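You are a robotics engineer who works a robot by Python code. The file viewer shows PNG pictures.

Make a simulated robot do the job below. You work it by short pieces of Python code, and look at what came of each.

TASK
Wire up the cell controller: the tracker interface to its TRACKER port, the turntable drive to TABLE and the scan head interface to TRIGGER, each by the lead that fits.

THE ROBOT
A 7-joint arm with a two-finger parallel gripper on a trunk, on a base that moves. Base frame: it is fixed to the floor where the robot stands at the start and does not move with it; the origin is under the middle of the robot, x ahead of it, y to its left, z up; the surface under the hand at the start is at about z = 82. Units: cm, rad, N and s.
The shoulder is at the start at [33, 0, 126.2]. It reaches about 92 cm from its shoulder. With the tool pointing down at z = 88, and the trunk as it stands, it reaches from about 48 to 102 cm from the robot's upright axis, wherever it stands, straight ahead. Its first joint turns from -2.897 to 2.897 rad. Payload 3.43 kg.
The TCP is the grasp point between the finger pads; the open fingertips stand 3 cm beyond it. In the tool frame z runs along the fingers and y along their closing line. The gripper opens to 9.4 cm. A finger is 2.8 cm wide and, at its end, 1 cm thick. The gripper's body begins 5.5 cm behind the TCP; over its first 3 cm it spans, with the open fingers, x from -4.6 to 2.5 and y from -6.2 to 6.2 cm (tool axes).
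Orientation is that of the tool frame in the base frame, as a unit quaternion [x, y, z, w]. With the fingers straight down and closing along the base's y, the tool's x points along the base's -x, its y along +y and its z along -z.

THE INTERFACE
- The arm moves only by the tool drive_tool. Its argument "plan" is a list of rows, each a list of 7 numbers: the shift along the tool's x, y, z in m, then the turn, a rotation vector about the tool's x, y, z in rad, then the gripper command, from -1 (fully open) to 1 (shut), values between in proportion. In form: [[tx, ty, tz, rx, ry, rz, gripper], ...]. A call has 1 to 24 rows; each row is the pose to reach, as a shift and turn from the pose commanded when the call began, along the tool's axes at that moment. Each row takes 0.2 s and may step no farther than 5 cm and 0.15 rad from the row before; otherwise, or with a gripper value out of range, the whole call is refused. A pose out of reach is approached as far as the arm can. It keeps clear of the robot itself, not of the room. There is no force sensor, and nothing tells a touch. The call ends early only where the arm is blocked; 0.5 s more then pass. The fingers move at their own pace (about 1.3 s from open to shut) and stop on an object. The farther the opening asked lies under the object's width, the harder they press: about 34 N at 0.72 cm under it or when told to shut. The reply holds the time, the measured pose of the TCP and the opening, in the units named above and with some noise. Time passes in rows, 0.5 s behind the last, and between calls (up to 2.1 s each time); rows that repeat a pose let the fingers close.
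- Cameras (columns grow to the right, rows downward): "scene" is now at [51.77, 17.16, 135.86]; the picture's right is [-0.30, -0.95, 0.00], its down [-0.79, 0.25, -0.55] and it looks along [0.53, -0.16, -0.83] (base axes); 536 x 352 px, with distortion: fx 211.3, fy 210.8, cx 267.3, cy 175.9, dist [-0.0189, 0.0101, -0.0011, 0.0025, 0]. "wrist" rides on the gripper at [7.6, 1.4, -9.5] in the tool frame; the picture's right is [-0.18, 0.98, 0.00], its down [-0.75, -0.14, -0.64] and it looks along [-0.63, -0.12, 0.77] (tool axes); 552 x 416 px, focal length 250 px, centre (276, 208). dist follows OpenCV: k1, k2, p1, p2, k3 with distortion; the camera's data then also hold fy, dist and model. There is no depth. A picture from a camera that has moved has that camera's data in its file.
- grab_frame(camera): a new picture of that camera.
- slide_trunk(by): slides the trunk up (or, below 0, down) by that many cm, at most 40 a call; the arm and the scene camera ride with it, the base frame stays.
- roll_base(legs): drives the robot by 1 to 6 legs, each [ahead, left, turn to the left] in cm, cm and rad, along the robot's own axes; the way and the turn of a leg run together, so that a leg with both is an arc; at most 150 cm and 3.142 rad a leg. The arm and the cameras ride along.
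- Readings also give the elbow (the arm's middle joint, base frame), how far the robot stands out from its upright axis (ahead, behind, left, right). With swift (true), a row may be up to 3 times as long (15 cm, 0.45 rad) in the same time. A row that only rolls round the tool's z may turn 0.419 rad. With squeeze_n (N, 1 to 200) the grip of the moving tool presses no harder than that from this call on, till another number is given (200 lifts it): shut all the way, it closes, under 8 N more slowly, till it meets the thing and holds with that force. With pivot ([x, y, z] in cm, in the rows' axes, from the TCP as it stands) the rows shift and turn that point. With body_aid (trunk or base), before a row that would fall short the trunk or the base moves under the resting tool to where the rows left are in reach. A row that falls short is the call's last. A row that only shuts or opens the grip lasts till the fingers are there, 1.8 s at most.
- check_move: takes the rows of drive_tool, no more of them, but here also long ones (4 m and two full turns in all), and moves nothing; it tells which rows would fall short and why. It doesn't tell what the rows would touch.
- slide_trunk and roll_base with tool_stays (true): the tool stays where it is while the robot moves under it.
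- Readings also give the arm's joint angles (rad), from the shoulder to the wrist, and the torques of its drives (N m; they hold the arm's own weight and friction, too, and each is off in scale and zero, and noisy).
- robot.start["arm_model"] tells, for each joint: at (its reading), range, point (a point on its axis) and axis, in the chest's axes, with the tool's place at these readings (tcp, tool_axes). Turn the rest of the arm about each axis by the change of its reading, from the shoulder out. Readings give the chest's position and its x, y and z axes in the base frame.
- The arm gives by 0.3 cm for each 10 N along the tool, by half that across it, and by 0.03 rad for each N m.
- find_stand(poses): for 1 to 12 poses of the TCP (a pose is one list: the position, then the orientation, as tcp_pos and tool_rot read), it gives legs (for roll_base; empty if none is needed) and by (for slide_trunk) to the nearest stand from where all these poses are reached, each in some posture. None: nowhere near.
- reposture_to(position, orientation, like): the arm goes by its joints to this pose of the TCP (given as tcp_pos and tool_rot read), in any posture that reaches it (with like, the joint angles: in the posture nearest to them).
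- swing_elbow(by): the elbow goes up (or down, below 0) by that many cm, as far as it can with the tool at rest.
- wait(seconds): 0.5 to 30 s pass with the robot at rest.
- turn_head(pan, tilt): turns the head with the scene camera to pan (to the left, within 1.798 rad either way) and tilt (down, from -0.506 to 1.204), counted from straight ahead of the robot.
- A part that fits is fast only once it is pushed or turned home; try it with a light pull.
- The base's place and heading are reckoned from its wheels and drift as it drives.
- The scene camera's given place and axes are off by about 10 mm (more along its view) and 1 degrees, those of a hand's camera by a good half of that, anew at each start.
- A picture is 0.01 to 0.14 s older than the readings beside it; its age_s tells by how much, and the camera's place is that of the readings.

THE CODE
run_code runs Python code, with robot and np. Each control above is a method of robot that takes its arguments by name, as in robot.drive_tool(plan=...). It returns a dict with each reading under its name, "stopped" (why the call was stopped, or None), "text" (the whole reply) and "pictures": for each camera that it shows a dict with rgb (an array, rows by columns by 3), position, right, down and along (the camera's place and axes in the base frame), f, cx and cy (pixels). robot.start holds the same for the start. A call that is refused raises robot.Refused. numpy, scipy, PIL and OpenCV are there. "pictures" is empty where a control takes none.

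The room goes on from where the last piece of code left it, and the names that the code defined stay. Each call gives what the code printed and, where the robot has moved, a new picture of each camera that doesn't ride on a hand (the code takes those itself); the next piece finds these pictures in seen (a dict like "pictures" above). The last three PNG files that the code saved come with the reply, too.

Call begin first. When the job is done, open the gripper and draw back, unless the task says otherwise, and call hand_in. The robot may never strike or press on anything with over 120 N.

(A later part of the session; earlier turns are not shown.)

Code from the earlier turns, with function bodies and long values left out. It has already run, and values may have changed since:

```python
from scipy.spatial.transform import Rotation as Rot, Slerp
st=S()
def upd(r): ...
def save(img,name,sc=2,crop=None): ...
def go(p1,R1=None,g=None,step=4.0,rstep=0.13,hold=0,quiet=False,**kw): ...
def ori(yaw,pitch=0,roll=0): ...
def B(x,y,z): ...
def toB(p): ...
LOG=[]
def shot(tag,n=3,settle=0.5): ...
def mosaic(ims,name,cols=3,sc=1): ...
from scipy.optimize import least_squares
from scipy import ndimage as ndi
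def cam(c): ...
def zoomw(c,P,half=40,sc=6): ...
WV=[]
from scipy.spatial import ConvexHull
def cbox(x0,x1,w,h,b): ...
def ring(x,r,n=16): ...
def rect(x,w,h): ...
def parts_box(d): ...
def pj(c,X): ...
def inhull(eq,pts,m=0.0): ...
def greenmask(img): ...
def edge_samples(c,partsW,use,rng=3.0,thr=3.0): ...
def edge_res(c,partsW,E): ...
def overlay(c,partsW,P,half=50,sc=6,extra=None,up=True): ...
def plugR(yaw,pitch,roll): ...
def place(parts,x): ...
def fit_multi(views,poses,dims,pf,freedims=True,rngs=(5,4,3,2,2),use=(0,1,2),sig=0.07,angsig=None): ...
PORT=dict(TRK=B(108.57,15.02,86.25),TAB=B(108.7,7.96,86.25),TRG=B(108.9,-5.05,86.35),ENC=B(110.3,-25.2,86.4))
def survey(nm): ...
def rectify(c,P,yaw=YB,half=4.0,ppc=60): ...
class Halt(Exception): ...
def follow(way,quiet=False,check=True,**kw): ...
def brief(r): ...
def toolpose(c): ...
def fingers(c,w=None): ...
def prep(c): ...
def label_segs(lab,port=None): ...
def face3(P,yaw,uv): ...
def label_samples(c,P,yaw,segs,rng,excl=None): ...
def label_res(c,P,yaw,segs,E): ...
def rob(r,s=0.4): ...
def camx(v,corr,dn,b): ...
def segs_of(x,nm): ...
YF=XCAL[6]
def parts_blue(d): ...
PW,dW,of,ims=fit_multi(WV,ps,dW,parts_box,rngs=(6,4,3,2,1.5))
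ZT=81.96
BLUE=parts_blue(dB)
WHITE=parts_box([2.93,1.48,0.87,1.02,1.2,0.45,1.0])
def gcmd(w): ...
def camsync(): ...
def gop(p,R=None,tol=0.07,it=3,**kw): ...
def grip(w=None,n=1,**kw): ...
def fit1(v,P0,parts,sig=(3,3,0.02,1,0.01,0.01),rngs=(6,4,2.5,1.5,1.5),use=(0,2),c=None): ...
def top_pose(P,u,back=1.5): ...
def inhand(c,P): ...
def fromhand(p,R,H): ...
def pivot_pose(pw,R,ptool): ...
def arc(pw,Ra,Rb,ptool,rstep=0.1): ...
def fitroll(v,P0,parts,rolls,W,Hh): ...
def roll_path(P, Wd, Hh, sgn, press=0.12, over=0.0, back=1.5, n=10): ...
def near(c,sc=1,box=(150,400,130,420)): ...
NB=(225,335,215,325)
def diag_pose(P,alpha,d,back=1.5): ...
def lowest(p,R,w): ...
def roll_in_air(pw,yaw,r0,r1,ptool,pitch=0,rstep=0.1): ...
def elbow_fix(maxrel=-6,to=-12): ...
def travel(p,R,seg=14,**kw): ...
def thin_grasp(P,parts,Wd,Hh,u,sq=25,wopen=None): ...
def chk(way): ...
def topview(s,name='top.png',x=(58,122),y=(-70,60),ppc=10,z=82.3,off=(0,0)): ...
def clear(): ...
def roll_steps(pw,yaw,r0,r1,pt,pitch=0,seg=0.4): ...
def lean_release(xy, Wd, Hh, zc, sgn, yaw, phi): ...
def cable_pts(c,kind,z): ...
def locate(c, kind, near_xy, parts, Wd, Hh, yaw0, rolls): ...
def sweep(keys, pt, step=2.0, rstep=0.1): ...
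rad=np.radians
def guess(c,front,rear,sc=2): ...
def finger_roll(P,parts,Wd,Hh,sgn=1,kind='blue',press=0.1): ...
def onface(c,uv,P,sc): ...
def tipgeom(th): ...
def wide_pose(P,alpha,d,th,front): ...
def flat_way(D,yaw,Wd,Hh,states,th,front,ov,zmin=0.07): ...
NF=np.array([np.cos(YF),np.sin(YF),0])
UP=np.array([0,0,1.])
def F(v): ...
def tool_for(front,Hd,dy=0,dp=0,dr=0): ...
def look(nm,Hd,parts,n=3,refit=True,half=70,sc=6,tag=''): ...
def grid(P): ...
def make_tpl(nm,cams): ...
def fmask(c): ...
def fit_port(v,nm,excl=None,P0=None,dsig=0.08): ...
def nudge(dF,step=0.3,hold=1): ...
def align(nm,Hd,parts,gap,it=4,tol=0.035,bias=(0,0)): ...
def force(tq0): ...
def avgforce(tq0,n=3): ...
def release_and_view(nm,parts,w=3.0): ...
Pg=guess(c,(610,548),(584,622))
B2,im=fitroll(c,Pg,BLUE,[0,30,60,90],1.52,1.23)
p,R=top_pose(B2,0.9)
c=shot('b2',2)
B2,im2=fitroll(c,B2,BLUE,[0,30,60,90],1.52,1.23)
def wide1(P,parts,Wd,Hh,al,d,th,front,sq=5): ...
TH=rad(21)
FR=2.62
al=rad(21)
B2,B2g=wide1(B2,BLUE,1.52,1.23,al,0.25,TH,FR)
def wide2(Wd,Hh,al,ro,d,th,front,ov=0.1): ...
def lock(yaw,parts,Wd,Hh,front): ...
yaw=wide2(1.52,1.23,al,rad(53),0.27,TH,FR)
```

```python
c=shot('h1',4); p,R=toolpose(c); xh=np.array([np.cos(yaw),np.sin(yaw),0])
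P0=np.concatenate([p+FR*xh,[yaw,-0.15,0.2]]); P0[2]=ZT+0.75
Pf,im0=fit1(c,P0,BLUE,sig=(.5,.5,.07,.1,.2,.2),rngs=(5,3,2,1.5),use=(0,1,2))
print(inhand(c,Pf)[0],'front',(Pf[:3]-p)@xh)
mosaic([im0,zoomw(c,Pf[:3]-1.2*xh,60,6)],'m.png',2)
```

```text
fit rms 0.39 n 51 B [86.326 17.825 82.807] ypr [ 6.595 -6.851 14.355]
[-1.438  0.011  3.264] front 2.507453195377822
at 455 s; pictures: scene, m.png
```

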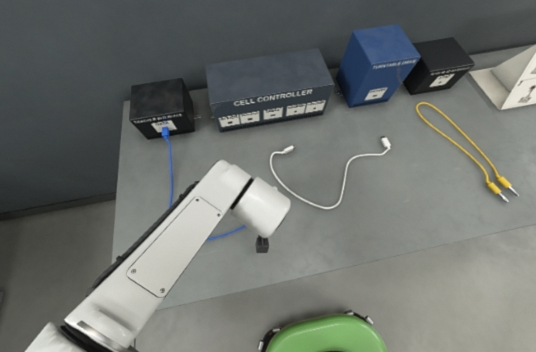

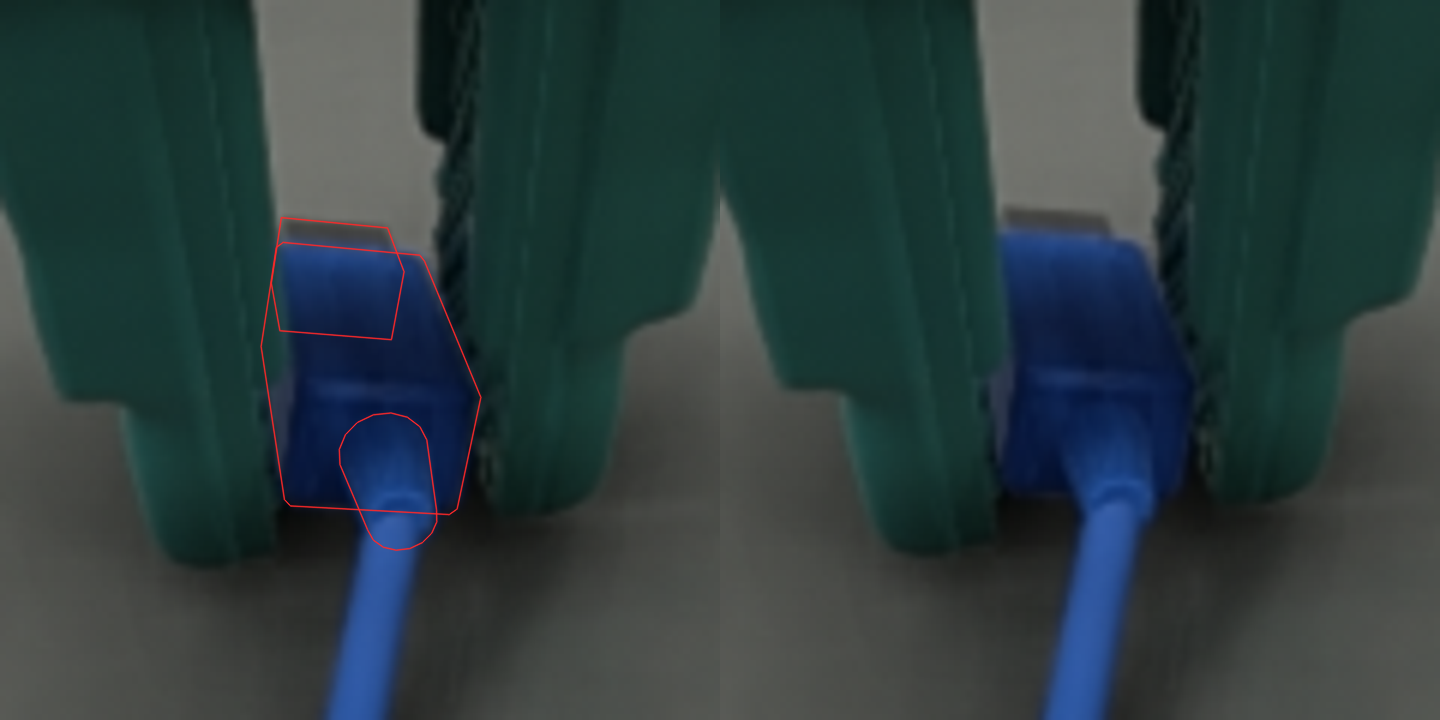

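```python
grip(squeeze_n=200,n=8); upd(robot.wait(seconds=2)); print(st.last['width'])
c=shot('h1',4); p,R=toolpose(c)
Pf,im0=fit1(c,Pf,BLUE,sig=(.5,.5,.07,.1,.2,.2),rngs=(5,3,2,1.5),use=(0,1,2))
print(inhand(c,Pf)[0],'front',(Pf[:3]-p)@xh)
mosaic([im0,zoomw(c,Pf[:3]-1.2*xh,60,6)],'m.png',2)
```

```text
width 1.71
1.71
fit rms 0.36 n 46 B [86.311 17.813 82.81 ] ypr [ 6.057 -7.089 13.046]
[-1.422 -0.01   3.254] front 2.4893714259356976
at 459 s; pictures: scene, m.png
```

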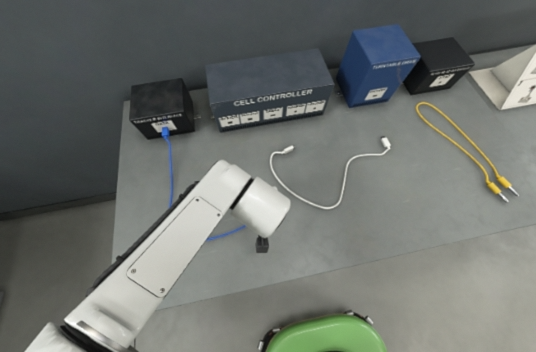

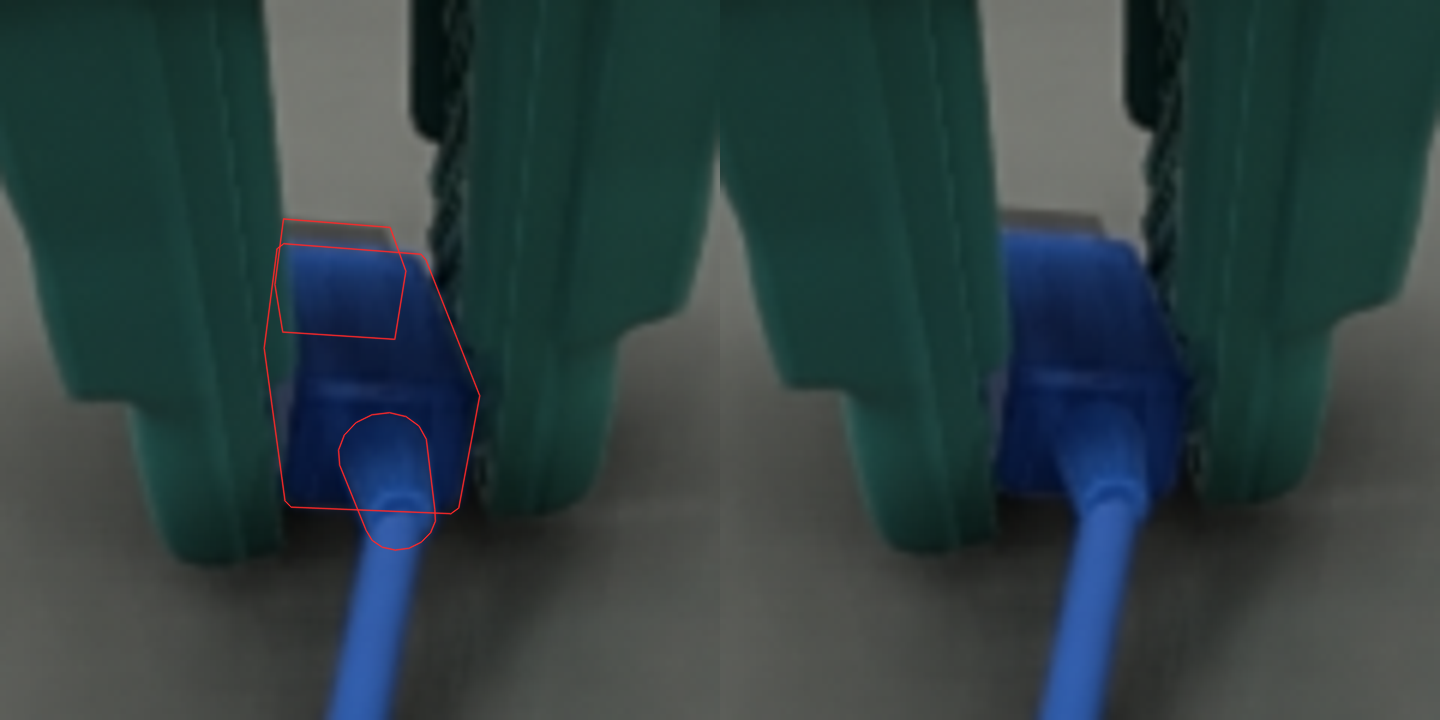

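```python
P0=Pf.copy(); P0[2]=ZT+0.78
Pf,im0=fit1(c,P0,BLUE,sig=(.5,.5,.04,.03,.2,.2),rngs=(2,1.5),use=(0,1,2))
Hd=inhand(c,Pf); print(Hd[0],np.degrees(Hd[1].as_euler('ZYX')))
go(st.p+[0,0,4.5],step=1,quiet=True)
c=shot('h2',4)
Pf2,im1=fit1(c,fromhand(*toolpose(c),Hd),BLUE,sig=(.05,.05,.05,.03,.05,.05),rngs=(3,2,1.5),use=(0,1,2))
HB=inhand(c,Pf2); print(HB[0],np.degrees(HB[1].as_euler('ZYX')))
p,R=tool_for(PORT['TRK']-NF*(1.34+2.0),HB); print(np.degrees(R.as_euler('ZYX')))
travel(p-NF*4+UP*1.5,R,step=2.5); gop(p,R,step=1.5)
v,P,Pp,tip,im=look('TRK',HB,BLUE,half=60,sc=6); mosaic([im1,im],'m.png',2)
```

```text
fit rms 0.36 n 51 B [86.402 17.808 82.747] ypr [ 5.99  -6.658 13.105]
[-1.483 -0.025  3.346] [-179.572  -27.552 -167.005]
fit rms 0.49 n 27 B [86.224 17.8   87.131] ypr [ 7.435 -6.118  5.513]
[-1.371  0.012  3.43 ] [ 178.784  -26.976 -173.989]
[-169.215   26.952 -173.874]
elbow [ 55.  34. 115.] chest z 129.7
t 464.5 B [98.337 15.039 90.12 ] err [-0.041 -0.107 -0.189] rerr [ 0.     0.001 -0.002] w 1.51 | j [-1.384, 1.161, 1.759, 1.723, -1.018, -0.993, -0.461] elb [ 60.  32. 114.]
at [102.173  15.115  88.695] err [-0.205 -0.094 -0.114] rerr [-0.001 -0.005  0.001] w 1.5 j [-1.285, 1.14, 1.726, 1.573, -1.038, -0.951, -0.412] elb [ 63.  31. 114.]
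 label rms 8.40 n 9711 drift [-0.058 -0.067 -0.112] | tip-port [-2.13  -0.025  0.012] ypr [ 0.   0.2 -0.1] w 1.5 tq [-1.31, 20.03, -9.57, 2.31, -0.89, 0.74, 0.05]
at 468 s; pictures: scene, m.png
```

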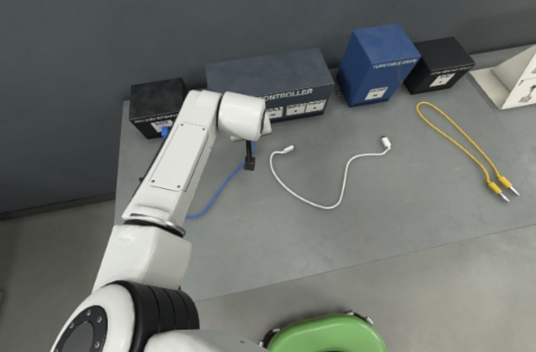

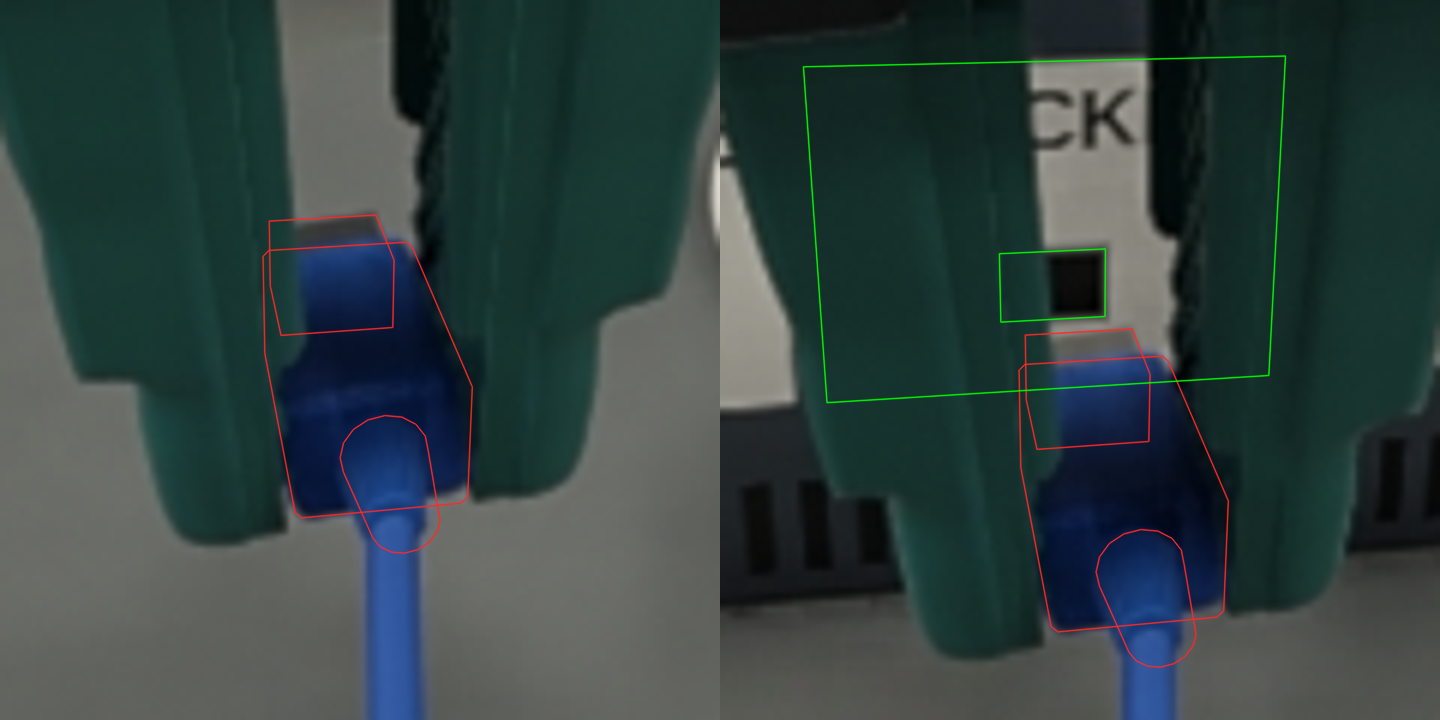

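```python
def fit_hand(v,Hd,parts,zsig=0.08,psig=0.1,rngs=(3,2,1.5,1.5),y0=0.01,roll=0.008,use=(0,1,2)):
    c=cam(v); prep(c); c['gm']=ndi.binary_dilation(greenmask(c['rgb']),iterations=1); p,R=toolpose(v)
    pit0=-Hd[1].as_euler('ZYX')[1]
    def mk(x): return (np.array([x[0],x[1],x[2]]),Rot.from_euler('ZYX',[np.pi,-x[3],np.pi+x[4]]))
    x=np.array([Hd[0][0],y0,Hd[0][2],pit0,roll]); x0=x.copy()
    for rng in rngs:
        E=edge_samples(c,place(parts,fromhand(p,R,mk(x))),use,rng)
        f=lambda x:np.concatenate([rob(edge_res(c,place(parts,fromhand(p,R,mk(x))),E))/0.6,(x-x0)/[zsig,0.015,zsig,psig,0.01]])
        s=least_squares(f,x); x=s.x
    P=fromhand(p,R,mk(x)); r=edge_res(c,place(parts,P),E)
    print('hand fit rms %.2f n %d'%(np.sqrt(np.mean(r**2)),len(r)),x[:3],np.degrees(x[3:]),'sd',np.sqrt(np.diag(np.linalg.inv(s.jac.T@s.jac))))
    return mk(x),overlay(c,place(parts,P),P[:3]-1.2*plugR(*P[3:])[:,0],45,8)
ref=[c for c in LOG if c['tag']=='h2'][0]
_,imr=fit_hand(ref,(np.array([-1.53,0.014,3.33]),Rot.from_euler('ZYX',[180,-18.1,180],degrees=True)),BLUE,zsig=0.3)
_,im0=fit_hand(v,HB,BLUE,zsig=0.3)
c=[c for c in LOG if c['tag']=='h2'][-1]
HB,im1=fit_hand(c,(np.array([-1.45,0,3.38]),HB[1]),BLUE,zsig=0.15)
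mosaic([imr,im0,im1],'m.png',3,0.75)
```

```text
hand fit rms 0.47 n 66 [-1.519  0.018  3.319] [19.06   0.667] sd [0.057 0.011 0.08  0.011 0.009]
hand fit rms 0.57 n 57 [-1.328  0.011  3.188] [25.924  0.606] sd [0.065 0.011 0.091 0.011 0.009]
hand fit rms 0.42 n 56 [-1.33   0.011  3.382] [28.444  0.366] sd [0.058 0.01  0.082 0.009 0.009]
at 468 s; pictures: m.png
```

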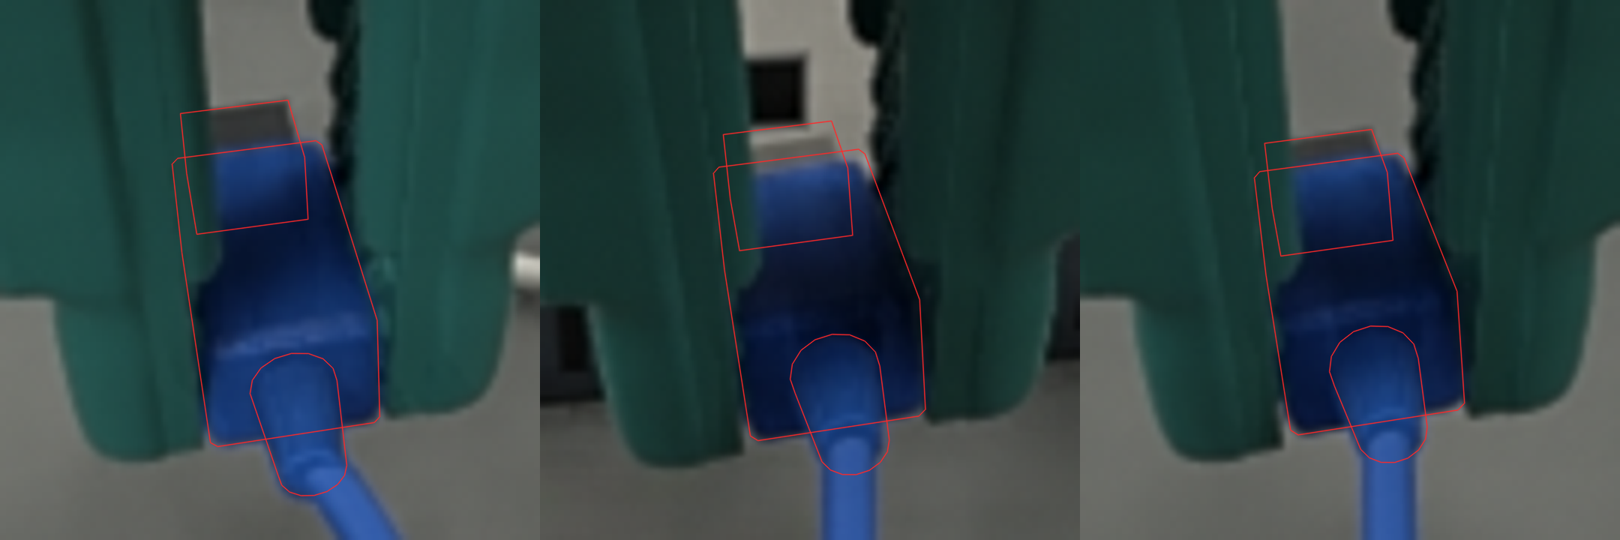

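```python
p,R=tool_for(PORT['TRK']-NF*(1.34+1.2),HB); gop(p,R,step=1.0)
v,P,Pp,tip,im0=align('TRK',HB,BLUE,0.8,it=2)
v,P,Pp,tip,im1=align('TRK',HB,BLUE,0.3)
mosaic([im0,im1],'m.png',2)
```

```text
at [103.13   14.843  88.647] err [-0.05  -0.109 -0.083] rerr [ 0.001  0.005 -0.006] w 1.5 j [-1.23, 1.168, 1.737, 1.588, -0.922, -0.983, -0.524] elb [ 65.  30. 114.]
 label rms 9.33 n 11253 drift [-0.059 -0.064  0.024] | tip-port [-1.212 -0.051 -0.128] ypr [-0.3 -0.3  0.1] w 1.5 tq [-1.37, 20.85, -9.28, 2.39, -0.69, 0.66, 0.17]
 label rms 9.42 n 12258 drift [ 0.043  0.077 -0.055] | tip-port [-0.738  0.002 -0.019] ypr [-0.3 -0.2  0.1] w 1.5 tq [-1.19, 20.73, -9.98, 2.21, -0.7, 0.76, 0.07]
 label rms 9.61 n 12231 drift [ 0.033  0.069 -0.055] | tip-port [-0.739  0.001 -0.019] ypr [-0.3 -0.2  0.1] w 1.5 tq [-1.48, 21.01, -10.06, 2.2, -0.66, 0.66, 0.07]
 label rms 10.91 n 12859 drift [0.009 0.013 0.048] | tip-port [-0.417 -0.056 -0.014] ypr [-0.3 -0.2  0.1] w 1.5 tq [-1.43, 21.05, -9.69, 2.35, -0.72, 0.65, 0.1]
 label rms 10.19 n 12881 drift [0.023 0.057 0.06 ] | tip-port [-0.382  0.05   0.044] ypr [-0.2 -0.3  0.1] w 1.5 tq [-1.81, 21.14, -10.05, 2.55, -0.75, 0.7, 0.17]
 label rms 11.23 n 13052 drift [-0.063  0.111  0.095] | tip-port [-0.203  0.058 -0.029] ypr [-0.2 -0.3  0.2] w 1.5 tq [-1.64, 21.44, -10.01, 2.55, -0.8, 0.67, 0.14]
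at 476 s; pictures: scene, m.png
```

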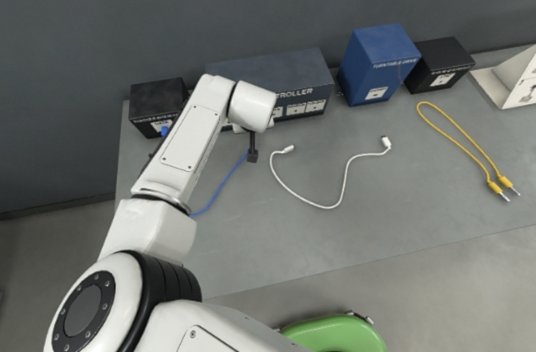

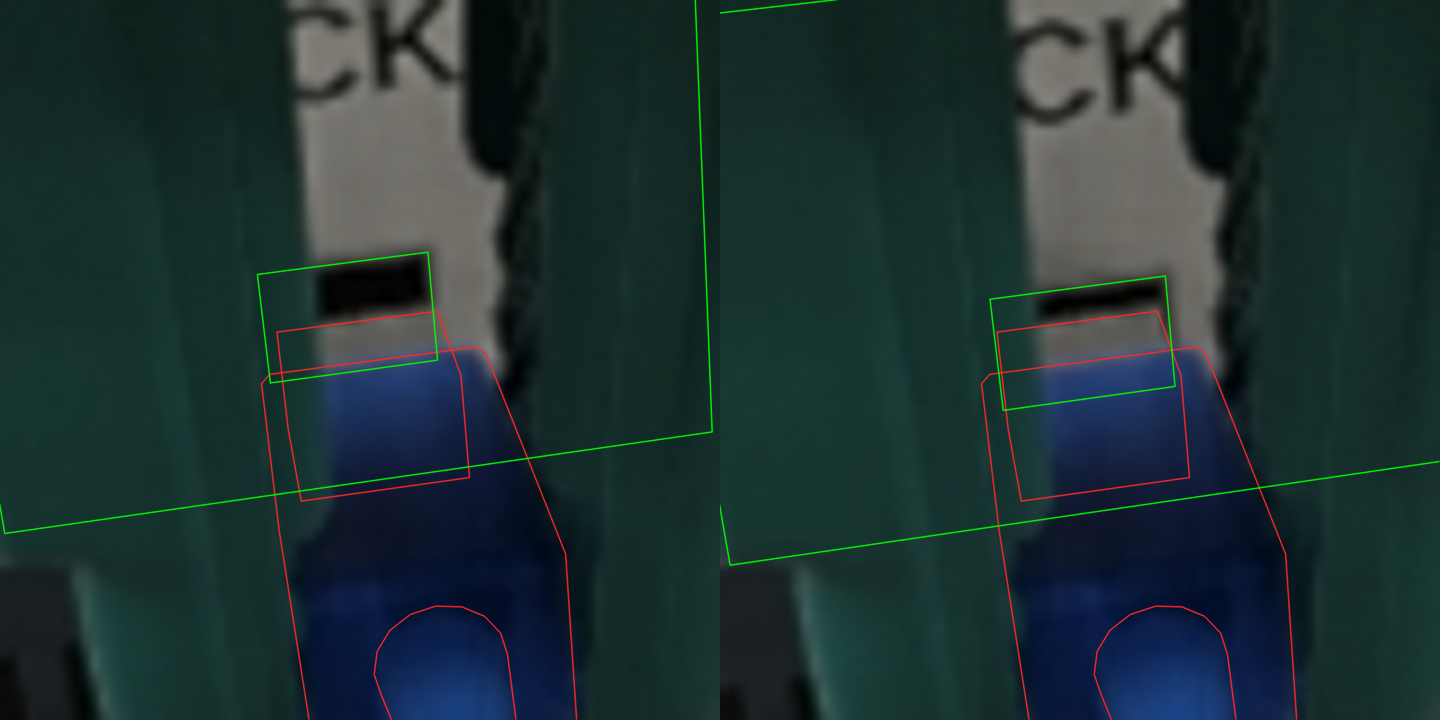

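```python
def tqzero(n=3):
    t=[]
    for k in range(n): upd(robot.wait(seconds=0.5)); t.append(st.last['joint torques'])
    return np.mean(t,0)
def push(nm,Hd,parts,n,tq0,first=(0,0),step=0.35,fmax=17):
    ims=[]; ln=parts[1][:,0].max(); last=None
    for k in range(n):
        nudge([step,first[0] if k==0 else 0,first[1] if k==0 else 0],step=0.15)
        v,P,Pp,tip,im=look(nm,Hd,parts,half=50,sc=5,n=2); ims.append(im); f=force(tq0); dep=F(tip-P)[0]; print('   force',f)
        if f[0]>fmax or (dep>ln-0.12 and last is not None and dep-last<0.08): break
        last=dep
    mosaic(ims[-6:],'m.png',3); return dep
tq0=tqzero()
push('TRK',HB,BLUE,8,tq0,first=(-0.04,0.02))
```

```text
label rms 11.46 n 14171 drift [-0.004 -0.005  0.029] | tip-port [0.178 0.017 0.027] ypr [-0.2 -0.3  0.3] w 1.5 tq [0.06, 20.93, -10.1, 2.32, -0.63, 1.14, 0.09]
   force [ 3.3 -1.2 -1.4]
 label rms 11.74 n 14364 drift [-0.161  0.025  0.064] | tip-port [0.393 0.015 0.035] ypr [-0.1  0.   0.1] w 1.5 tq [-0.69, 20.96, -10.4, 2.81, -0.64, 1.24, 0.19]
   force [ 2.5 -0.9  0.2]
 label rms 12.05 n 15267 drift [-0.052 -0.018  0.032] | tip-port [0.616 0.015 0.034] ypr [-0.  -0.3  0.2] w 1.5 tq [-0.03, 22.32, -11.87, 2.82, -0.48, 2.16, 0.2]
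   force [ 6.4 -1.3  1.4]
 label rms 12.26 n 16437 drift [ 0.052  0.056 -0.052] | tip-port [0.914 0.013 0.036] ypr [-0.1 -0.4  0.1] w 1.5 tq [0.69, 21.02, -11.75, 1.82, -0.26, 2.54, 0.15]
   force [10.5 -1.6 -2.2]
 label rms 12.98 n 16844 drift [-0.124 -0.051  0.027] | tip-port [1.186 0.005 0.039] ypr [ 0.  -0.3  0.2] w 1.5 tq [1.18, 21.56, -12.1, 2.54, -0.4, 2.61, 0.21]
   force [ 9.9 -2.3 -0.8]
 label rms 12.15 n 17173 drift [0.043 0.117 0.051] | tip-port [1.202 0.008 0.03 ] ypr [ 0.1 -1.1 -0. ] w 1.5 tq [1.41, 24.52, -15.29, 0.22, 0.79, 4.52, 0.14]
   force [21.9 -0.  -2. ]
at 486 s; pictures: scene, m.png
```

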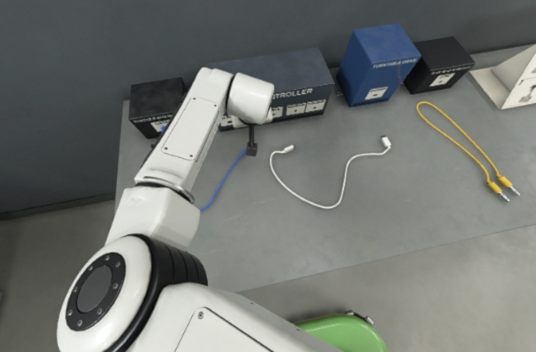

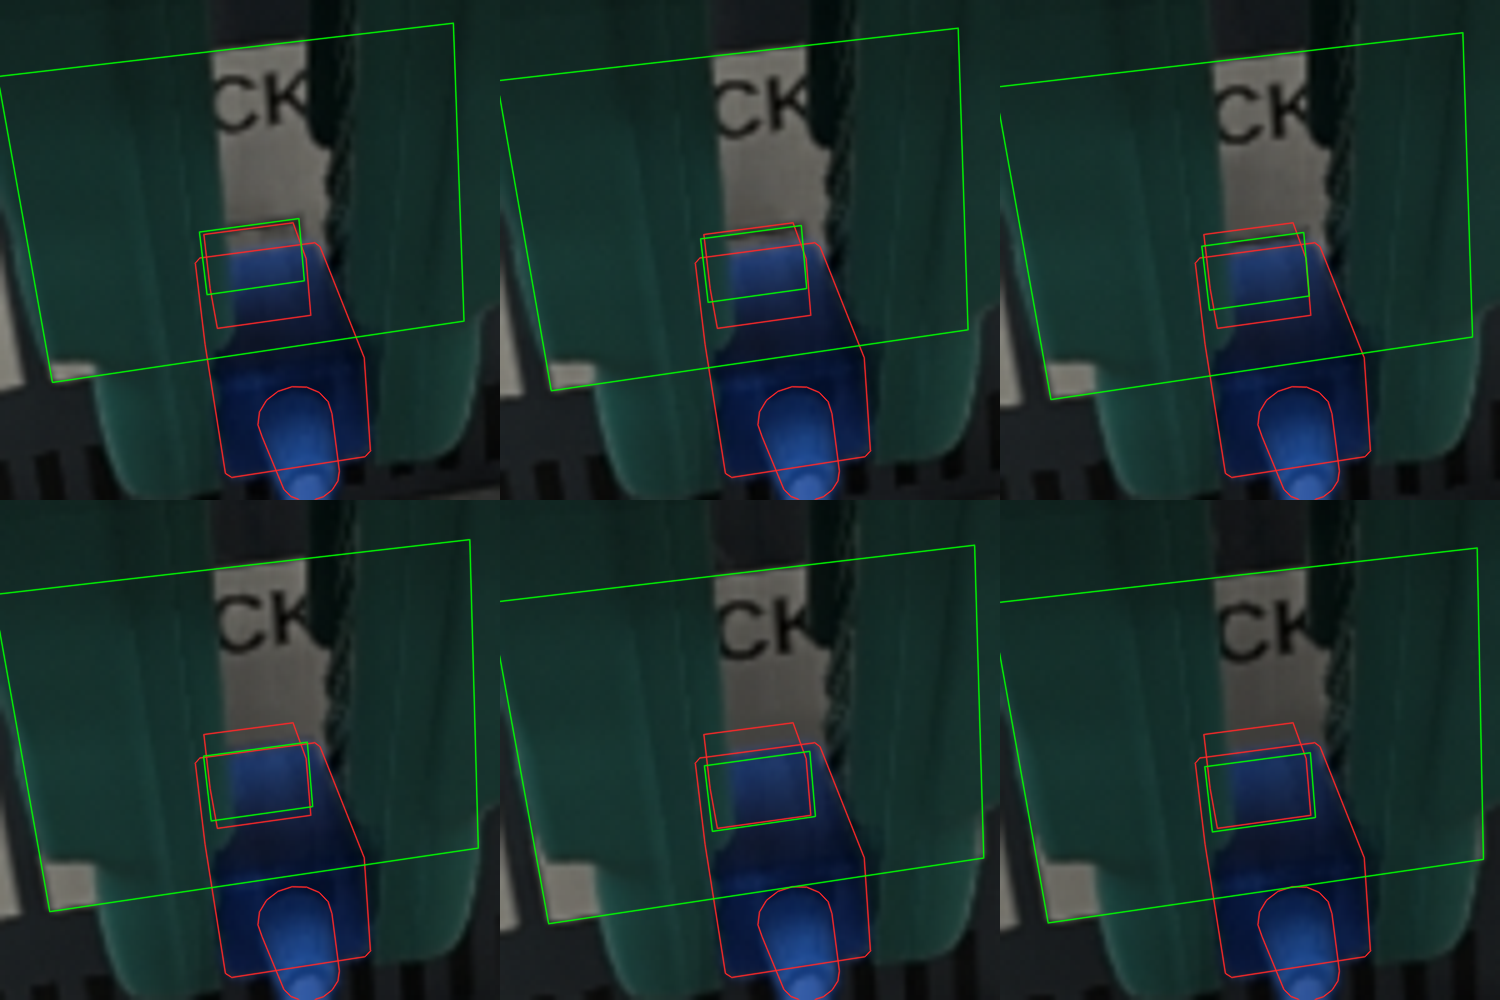

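```python
nudge([-0.62,0,0],step=0.2); print(avgforce(tq0,2))
v0,P,Pp,tip,im0=look('TRK',HB,BLUE,half=50,sc=7,n=2)
grip(2.2); nudge([-0.6,0,0],step=0.3)
v1=shot('open',3); c1=cam(v1)
P0=np.concatenate([PORT['TRK'],[YF,0,0]]); ex=[ConvexHull(pj(c1,V)).equations for V in place(BLUE,P0)]
P,rms,k=fit_port(v1,'TRK',ex); P0[:3]=P
x,im1=fit1(v1,P0,BLUE,sig=(.3,.05,.02,.02,.02,.05),rngs=(3,2,1.5)); print('body front - port',F(x[:3]-P),'in hand',inhand(v1,x)[0])
mosaic([im0,im1],'m.png',2)
```

```text
[5.8 1.  3.1]
 label rms 12.75 n 17028 drift [-0.036  0.106  0.06 ] | tip-port [1.201 0.01  0.04 ] ypr [ 0.  -0.6 -0.1] w 1.5 tq [-1.34, 24.0, -12.82, 1.82, -0.2, 1.89, 0.08]
width 2.16
fit rms 0.32 n 55 B [108.322  15.058  86.448] ypr [ 1.507  0.009 -1.388]
body front - port [-0.098  0.02   0.006] in hand [-1.773  0.032  3.608]
at 491 s; pictures: scene, m.png
```

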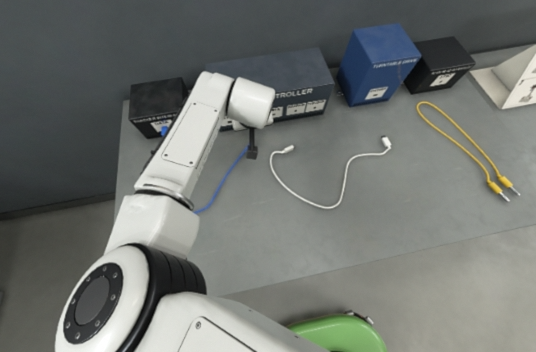

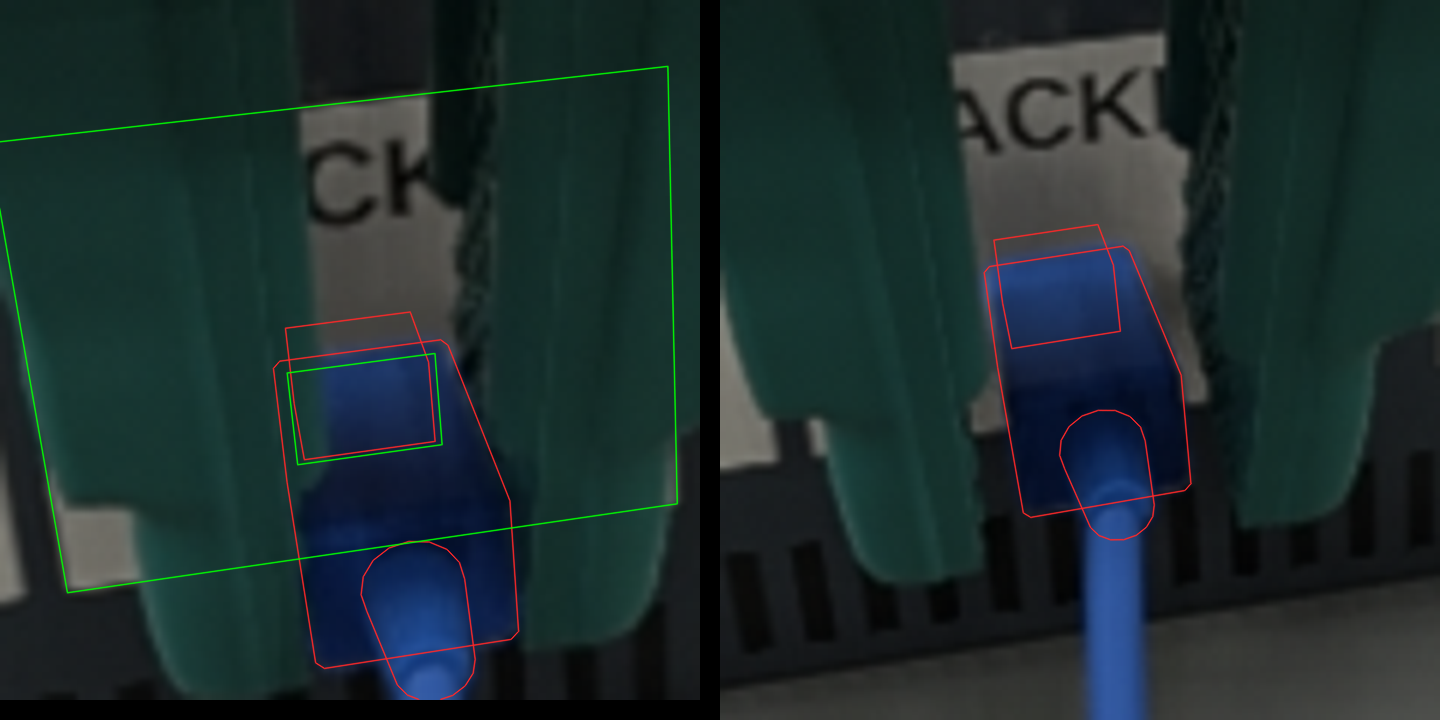

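```python
HB=inhand(v1,x); tq0=tqzero()
grip(n=4)
v,P,Pp,tip,im=look('TRK',HB,BLUE,half=50,sc=5,n=2)
push('TRK',HB,BLUE,3,tq0,step=0.25,fmax=14)
def pull(nm,Hd,parts,tq0,n=8,lim=-3):
    d0=None
    for k in range(n):
        nudge([-0.18,0,0],step=0.2)
        v,P,Pp,tip,im=look(nm,Hd,parts,half=50,sc=5,n=1); f=avgforce(tq0,2); print('   force',f); dep=F(tip-P)[0]
        d0=dep if d0 is None else d0
        if f[0]<lim or dep<d0-0.15: break
    return dep
pull('TRK',HB,BLUE,tq0)
```

```text
width 1.5
 label rms 11.91 n 15639 drift [-0.1   -0.062  0.013] | tip-port [1.256 0.024 0.018] ypr [ 0.6 -0.1 -1.3] w 1.5 tq [-0.38, 20.45, -10.0, 3.47, -1.06, 0.86, 0.07]
 label rms 12.09 n 15995 drift [ 0.053  0.054 -0.004] | tip-port [1.255 0.025 0.012] ypr [ 0.6 -0.3 -1.2] w 1.5 tq [0.36, 21.61, -11.07, 2.94, -0.56, 1.74, 0.14]
   force [ 4.8 -1.4  0.3]
 label rms 12.17 n 15768 drift [-0.045 -0.123 -0.049] | tip-port [1.26  0.023 0.012] ypr [ 0.5 -0.6 -1.4] w 1.5 tq [0.57, 23.61, -13.06, 1.11, 0.35, 3.16, 0.08]
   force [14.2  0.2 -1.5]
 label rms 11.56 n 15753 drift [-0.05  -0.122 -0.049] | tip-port [1.261 0.024 0.015] ypr [ 0.5 -0.6 -1.4] w 1.5 tq [0.03, 22.93, -13.07, 1.4, -0.12, 2.44, 0.08]
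   force [8.6 0.  2. ]
 label rms 12.22 n 16120 drift [0.092 0.03  0.018] | tip-port [1.258 0.025 0.015] ypr [ 0.5 -0.4 -1.3] w 1.5 tq [-0.61, 21.59, -11.37, 2.49, -0.55, 1.43, 0.12]
   force [ 2.2 -0.5  2.6]
 label rms 11.30 n 15703 drift [-0.089 -0.127  0.002] | tip-port [1.255 0.022 0.021] ypr [ 0.5 -0.1 -1.4] w 1.5 tq [-1.6, 21.41, -10.11, 2.8, -0.9, 0.46, 0.13]
   force [-3.3  0.6  2.4]
at 503 s; pictures: scene, m.png
```

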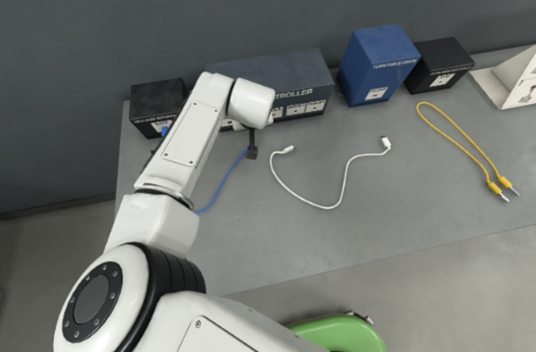

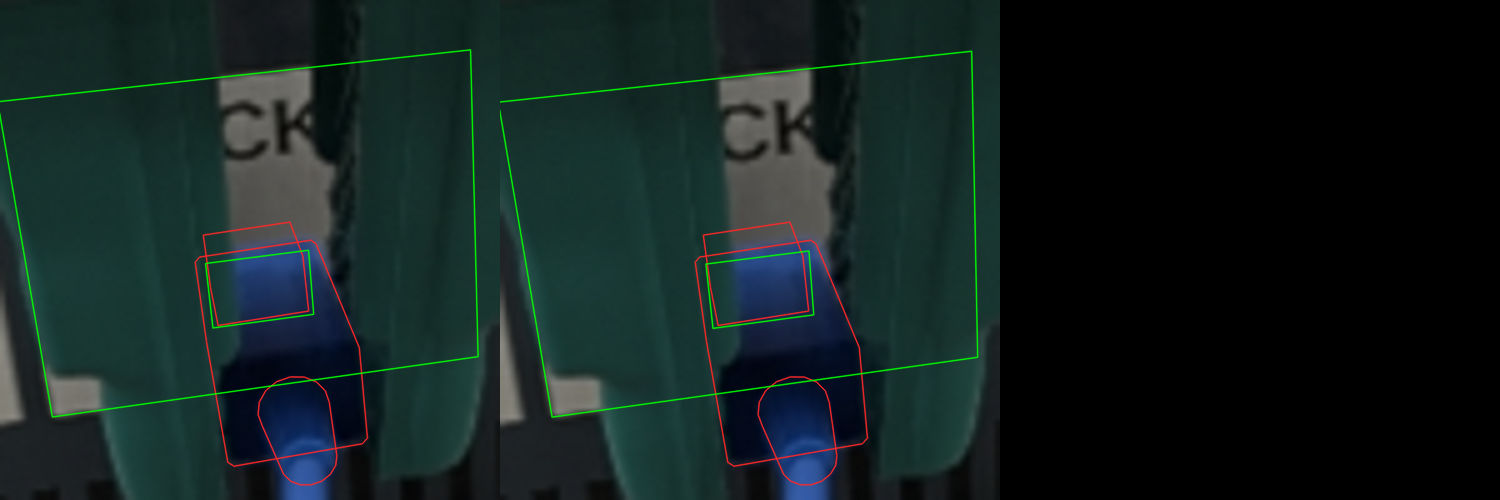

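```python
nudge([0.5,0,0],step=0.2)
push('TRK',HB,BLUE,1,tq0,step=0.28)
nudge([-0.66,0,0],step=0.2); print(avgforce(tq0,2))
v=release_and_view('TRK',BLUE)
```

```text
label rms 11.91 n 15851 drift [ 0.033 -0.039 -0.011] | tip-port [1.261 0.025 0.006] ypr [ 0.5 -1.1 -1.3] w 1.5 tq [1.52, 24.92, -16.09, 0.46, 0.76, 4.36, 0.11]
   force [20.2  0.4  0.1]
[ 2.2  0.  -0.6]
width 2.97
width 7.01
fit rms 0.26 n 49 B [108.452  15.08   86.406] ypr [0.862 0.253 0.456]
body front - port [-0.095  0.004  0.02 ]
at 513 s; pictures: scene, m.png
```

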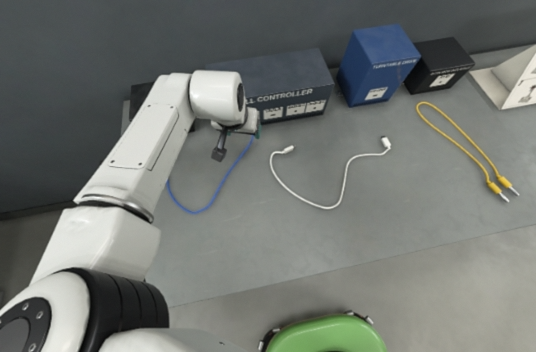

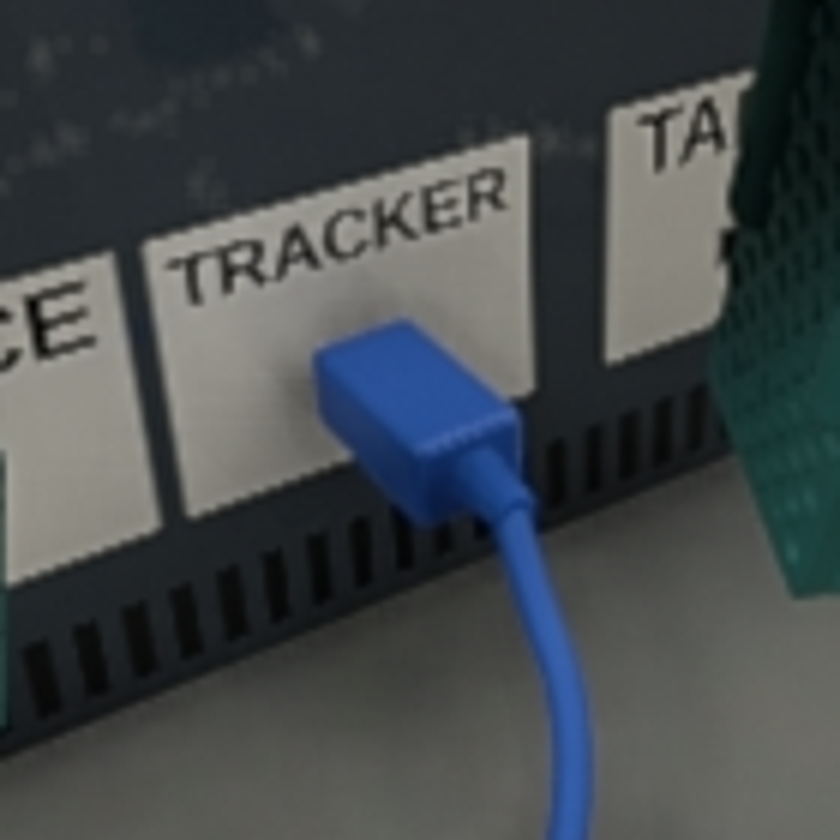

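```python
go(st.p-NF*4+UP*4,quiet=True)
travel(B(94.5,-24,89.5),ori(YF,0.1),g=gcmd(4))
c=shot('w1',2)
W1,im=locate(c,'white',B(97,-24,0),WHITE,1.48,0.87,YF,[0,20,40,60]); save(im,'m.png',1)
```

```text
t 518.2 B [ 94.676 -23.927  89.43 ] err [ 0.176  0.073 -0.07 ] rerr [ 0.002  0.004 -0.   ] w 4.0 | j [-0.339, 1.133, 1.604, 1.51, -1.044, -1.482, -1.215] elb [ 83.   8. 114.]
fit rms 0.29 n 75 B [ 96.621 -24.409  82.553] ypr [ 0.535  1.101 12.097]
at 519 s; pictures: scene, m.png
```

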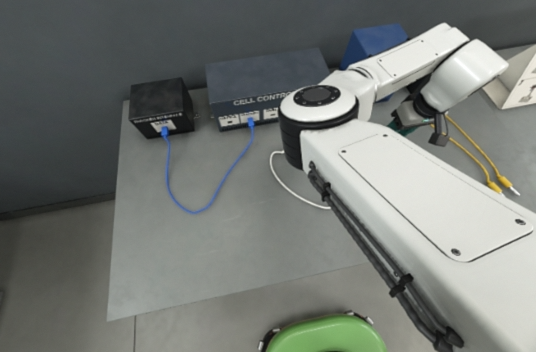

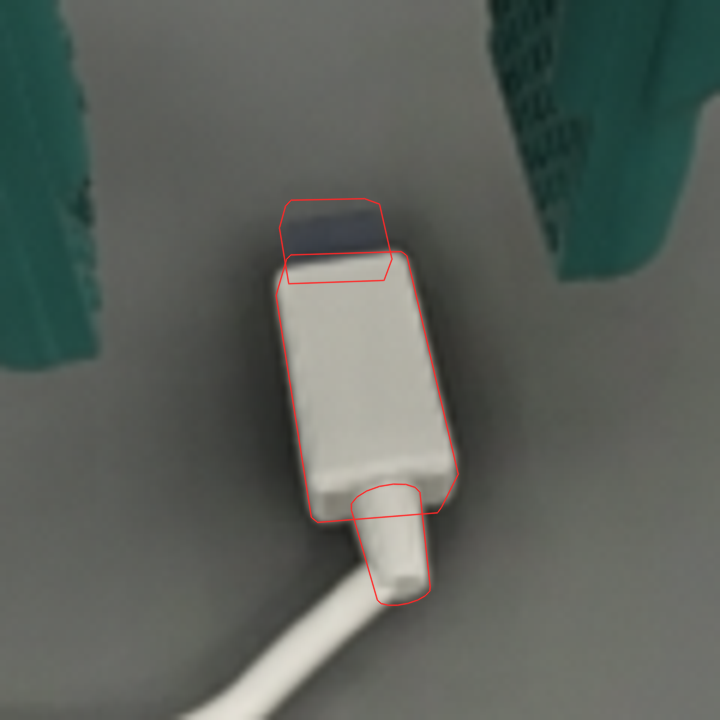

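```python
VW=[c]
ctr=W1[:3].copy()
for yw,pt_,off in [(70,15,(-1,1.5)),(-65,15,(-1,-1.5)),(0,25,(0,0))]:
    go(ctr+B(off[0],off[1],0)+[0,0,6.3],ori(YF+rad(yw),rad(pt_)),quiet=True); elbow_fix(-8,-14); VW.append(shot('w1',3))
def parts_white(d): return parts_box([d[0],d[1],d[2],d[3],1.2,0.45,1.0])
P0=W1.copy(); P0[5]=0.03; P0[4]=0; P0[2]=ZT+0.45
PW1,dW,of,ims=fit_multi(VW,[P0],[2.93,1.48,0.87,0.98],parts_white,rngs=(4,3,2,1.5),use=(0,1,2))
W1=PW1[0]; mosaic([im[100:460,100:460] for im in ims],'m.png',2,2)
```

```text
rms 0.2201337104710097 417 dims [2.936 1.586 0.788 0.952]
  B [ 96.642 -24.429  82.384] ypr [ 0.218 -3.97   1.072]
at 529 s; pictures: scene, m.png
```

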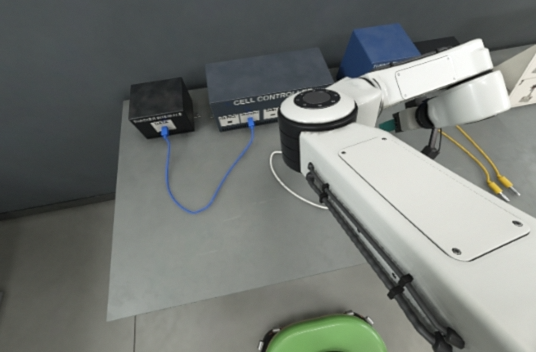

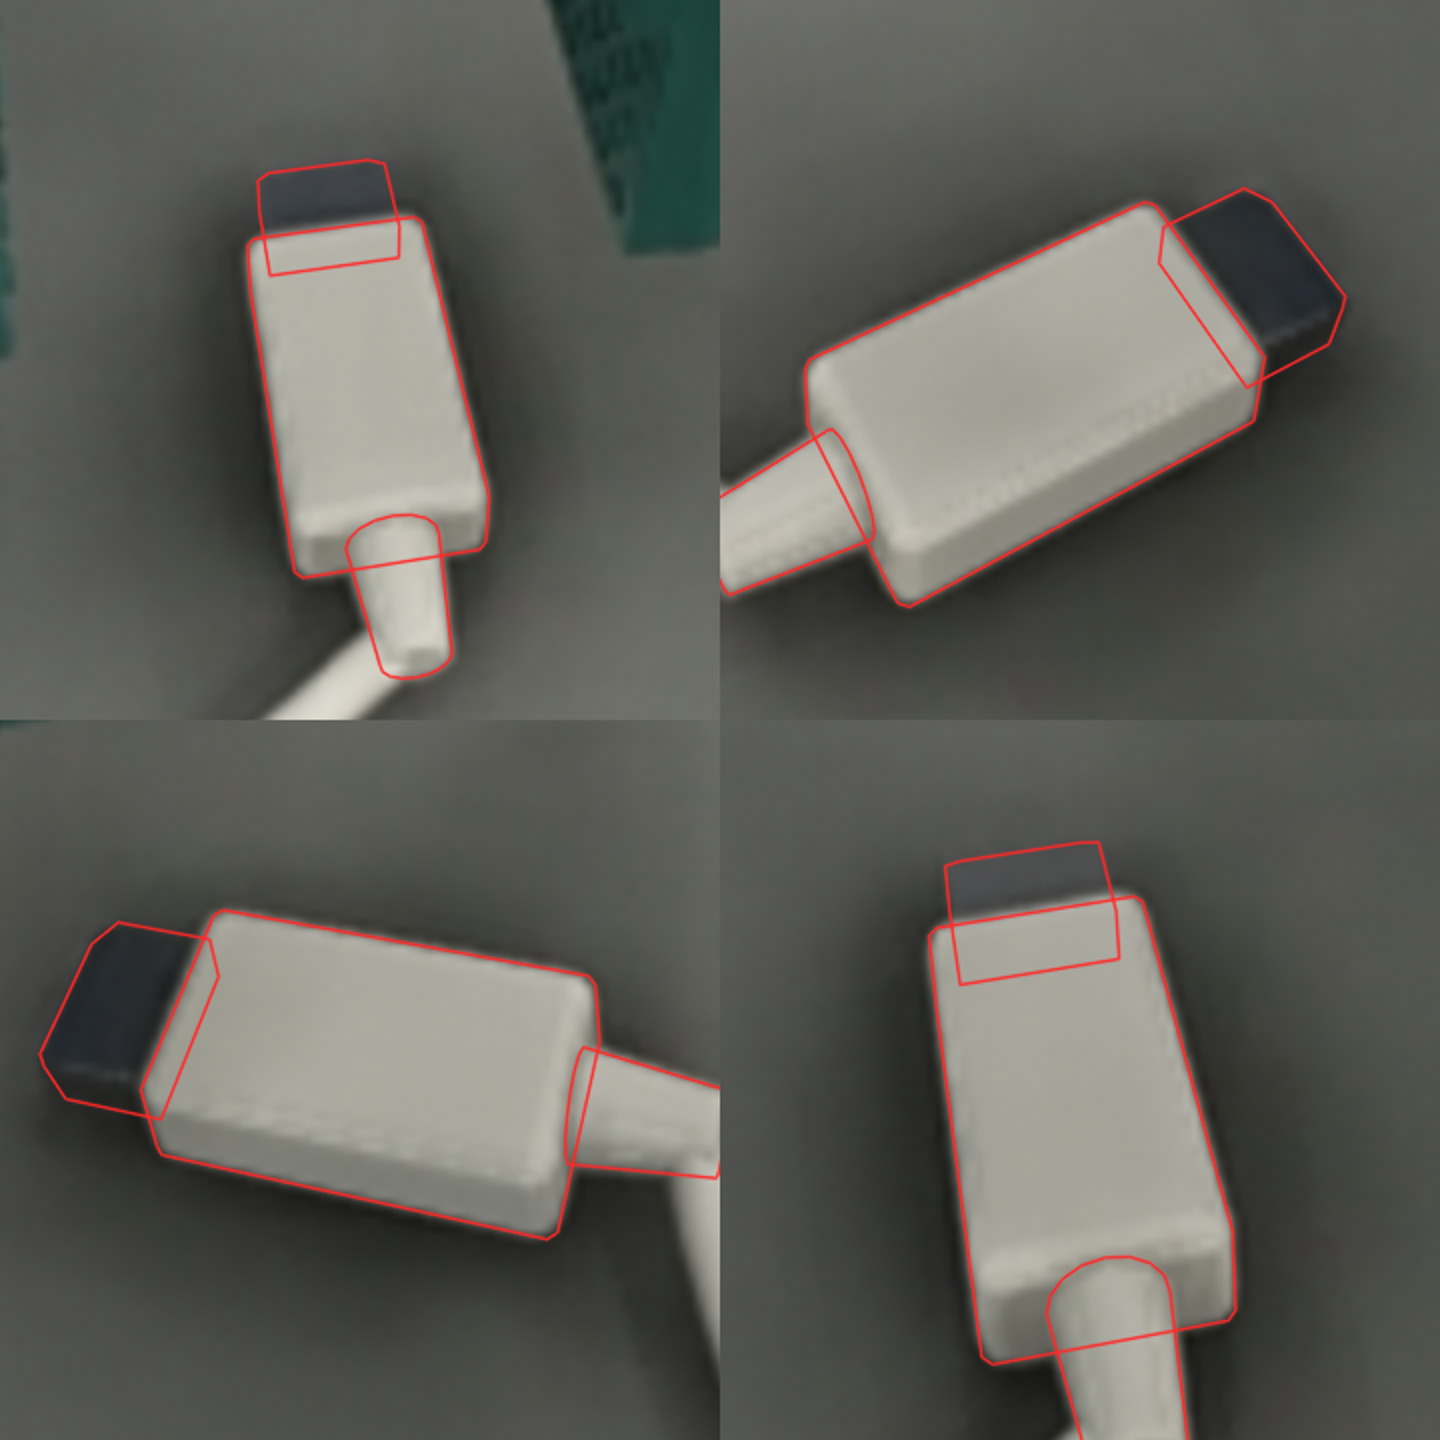

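```python
def parts_white(d):
    P=parts_box([d[0],d[1],d[2],d[3],1.2,0.45,1.0]); P[0]=cbox(-d[0],0,d[1],d[2],0.12); return P
PW1,dW,of,ims=fit_multi(VW,[W1],[2.95,1.59,0.85,0.95],parts_white,rngs=(2,1.5),use=(0,1,2))
_,dW2,_,_=fit_multi(WV,PW,[2.95,1.59,0.85,0.95],parts_white,rngs=(2,1.5),use=(0,2))
W1=PW1[0]
```

```text
rms 0.21093779720821115 423 dims [2.972 1.605 0.875 0.928]
  B [ 96.669 -24.436  82.371] ypr [ 0.179 -3.955 -0.46 ]
rms 0.19412866459500688 668 dims [2.981 1.578 0.882 0.95 ]
  B [97.963 25.838 82.7  ] ypr [57.9   -0.247 90.092]
  B [94.55  27.981 82.715] ypr [58.085  0.12  90.178]
at 529 s; pictures: none, as the robot has not moved
```

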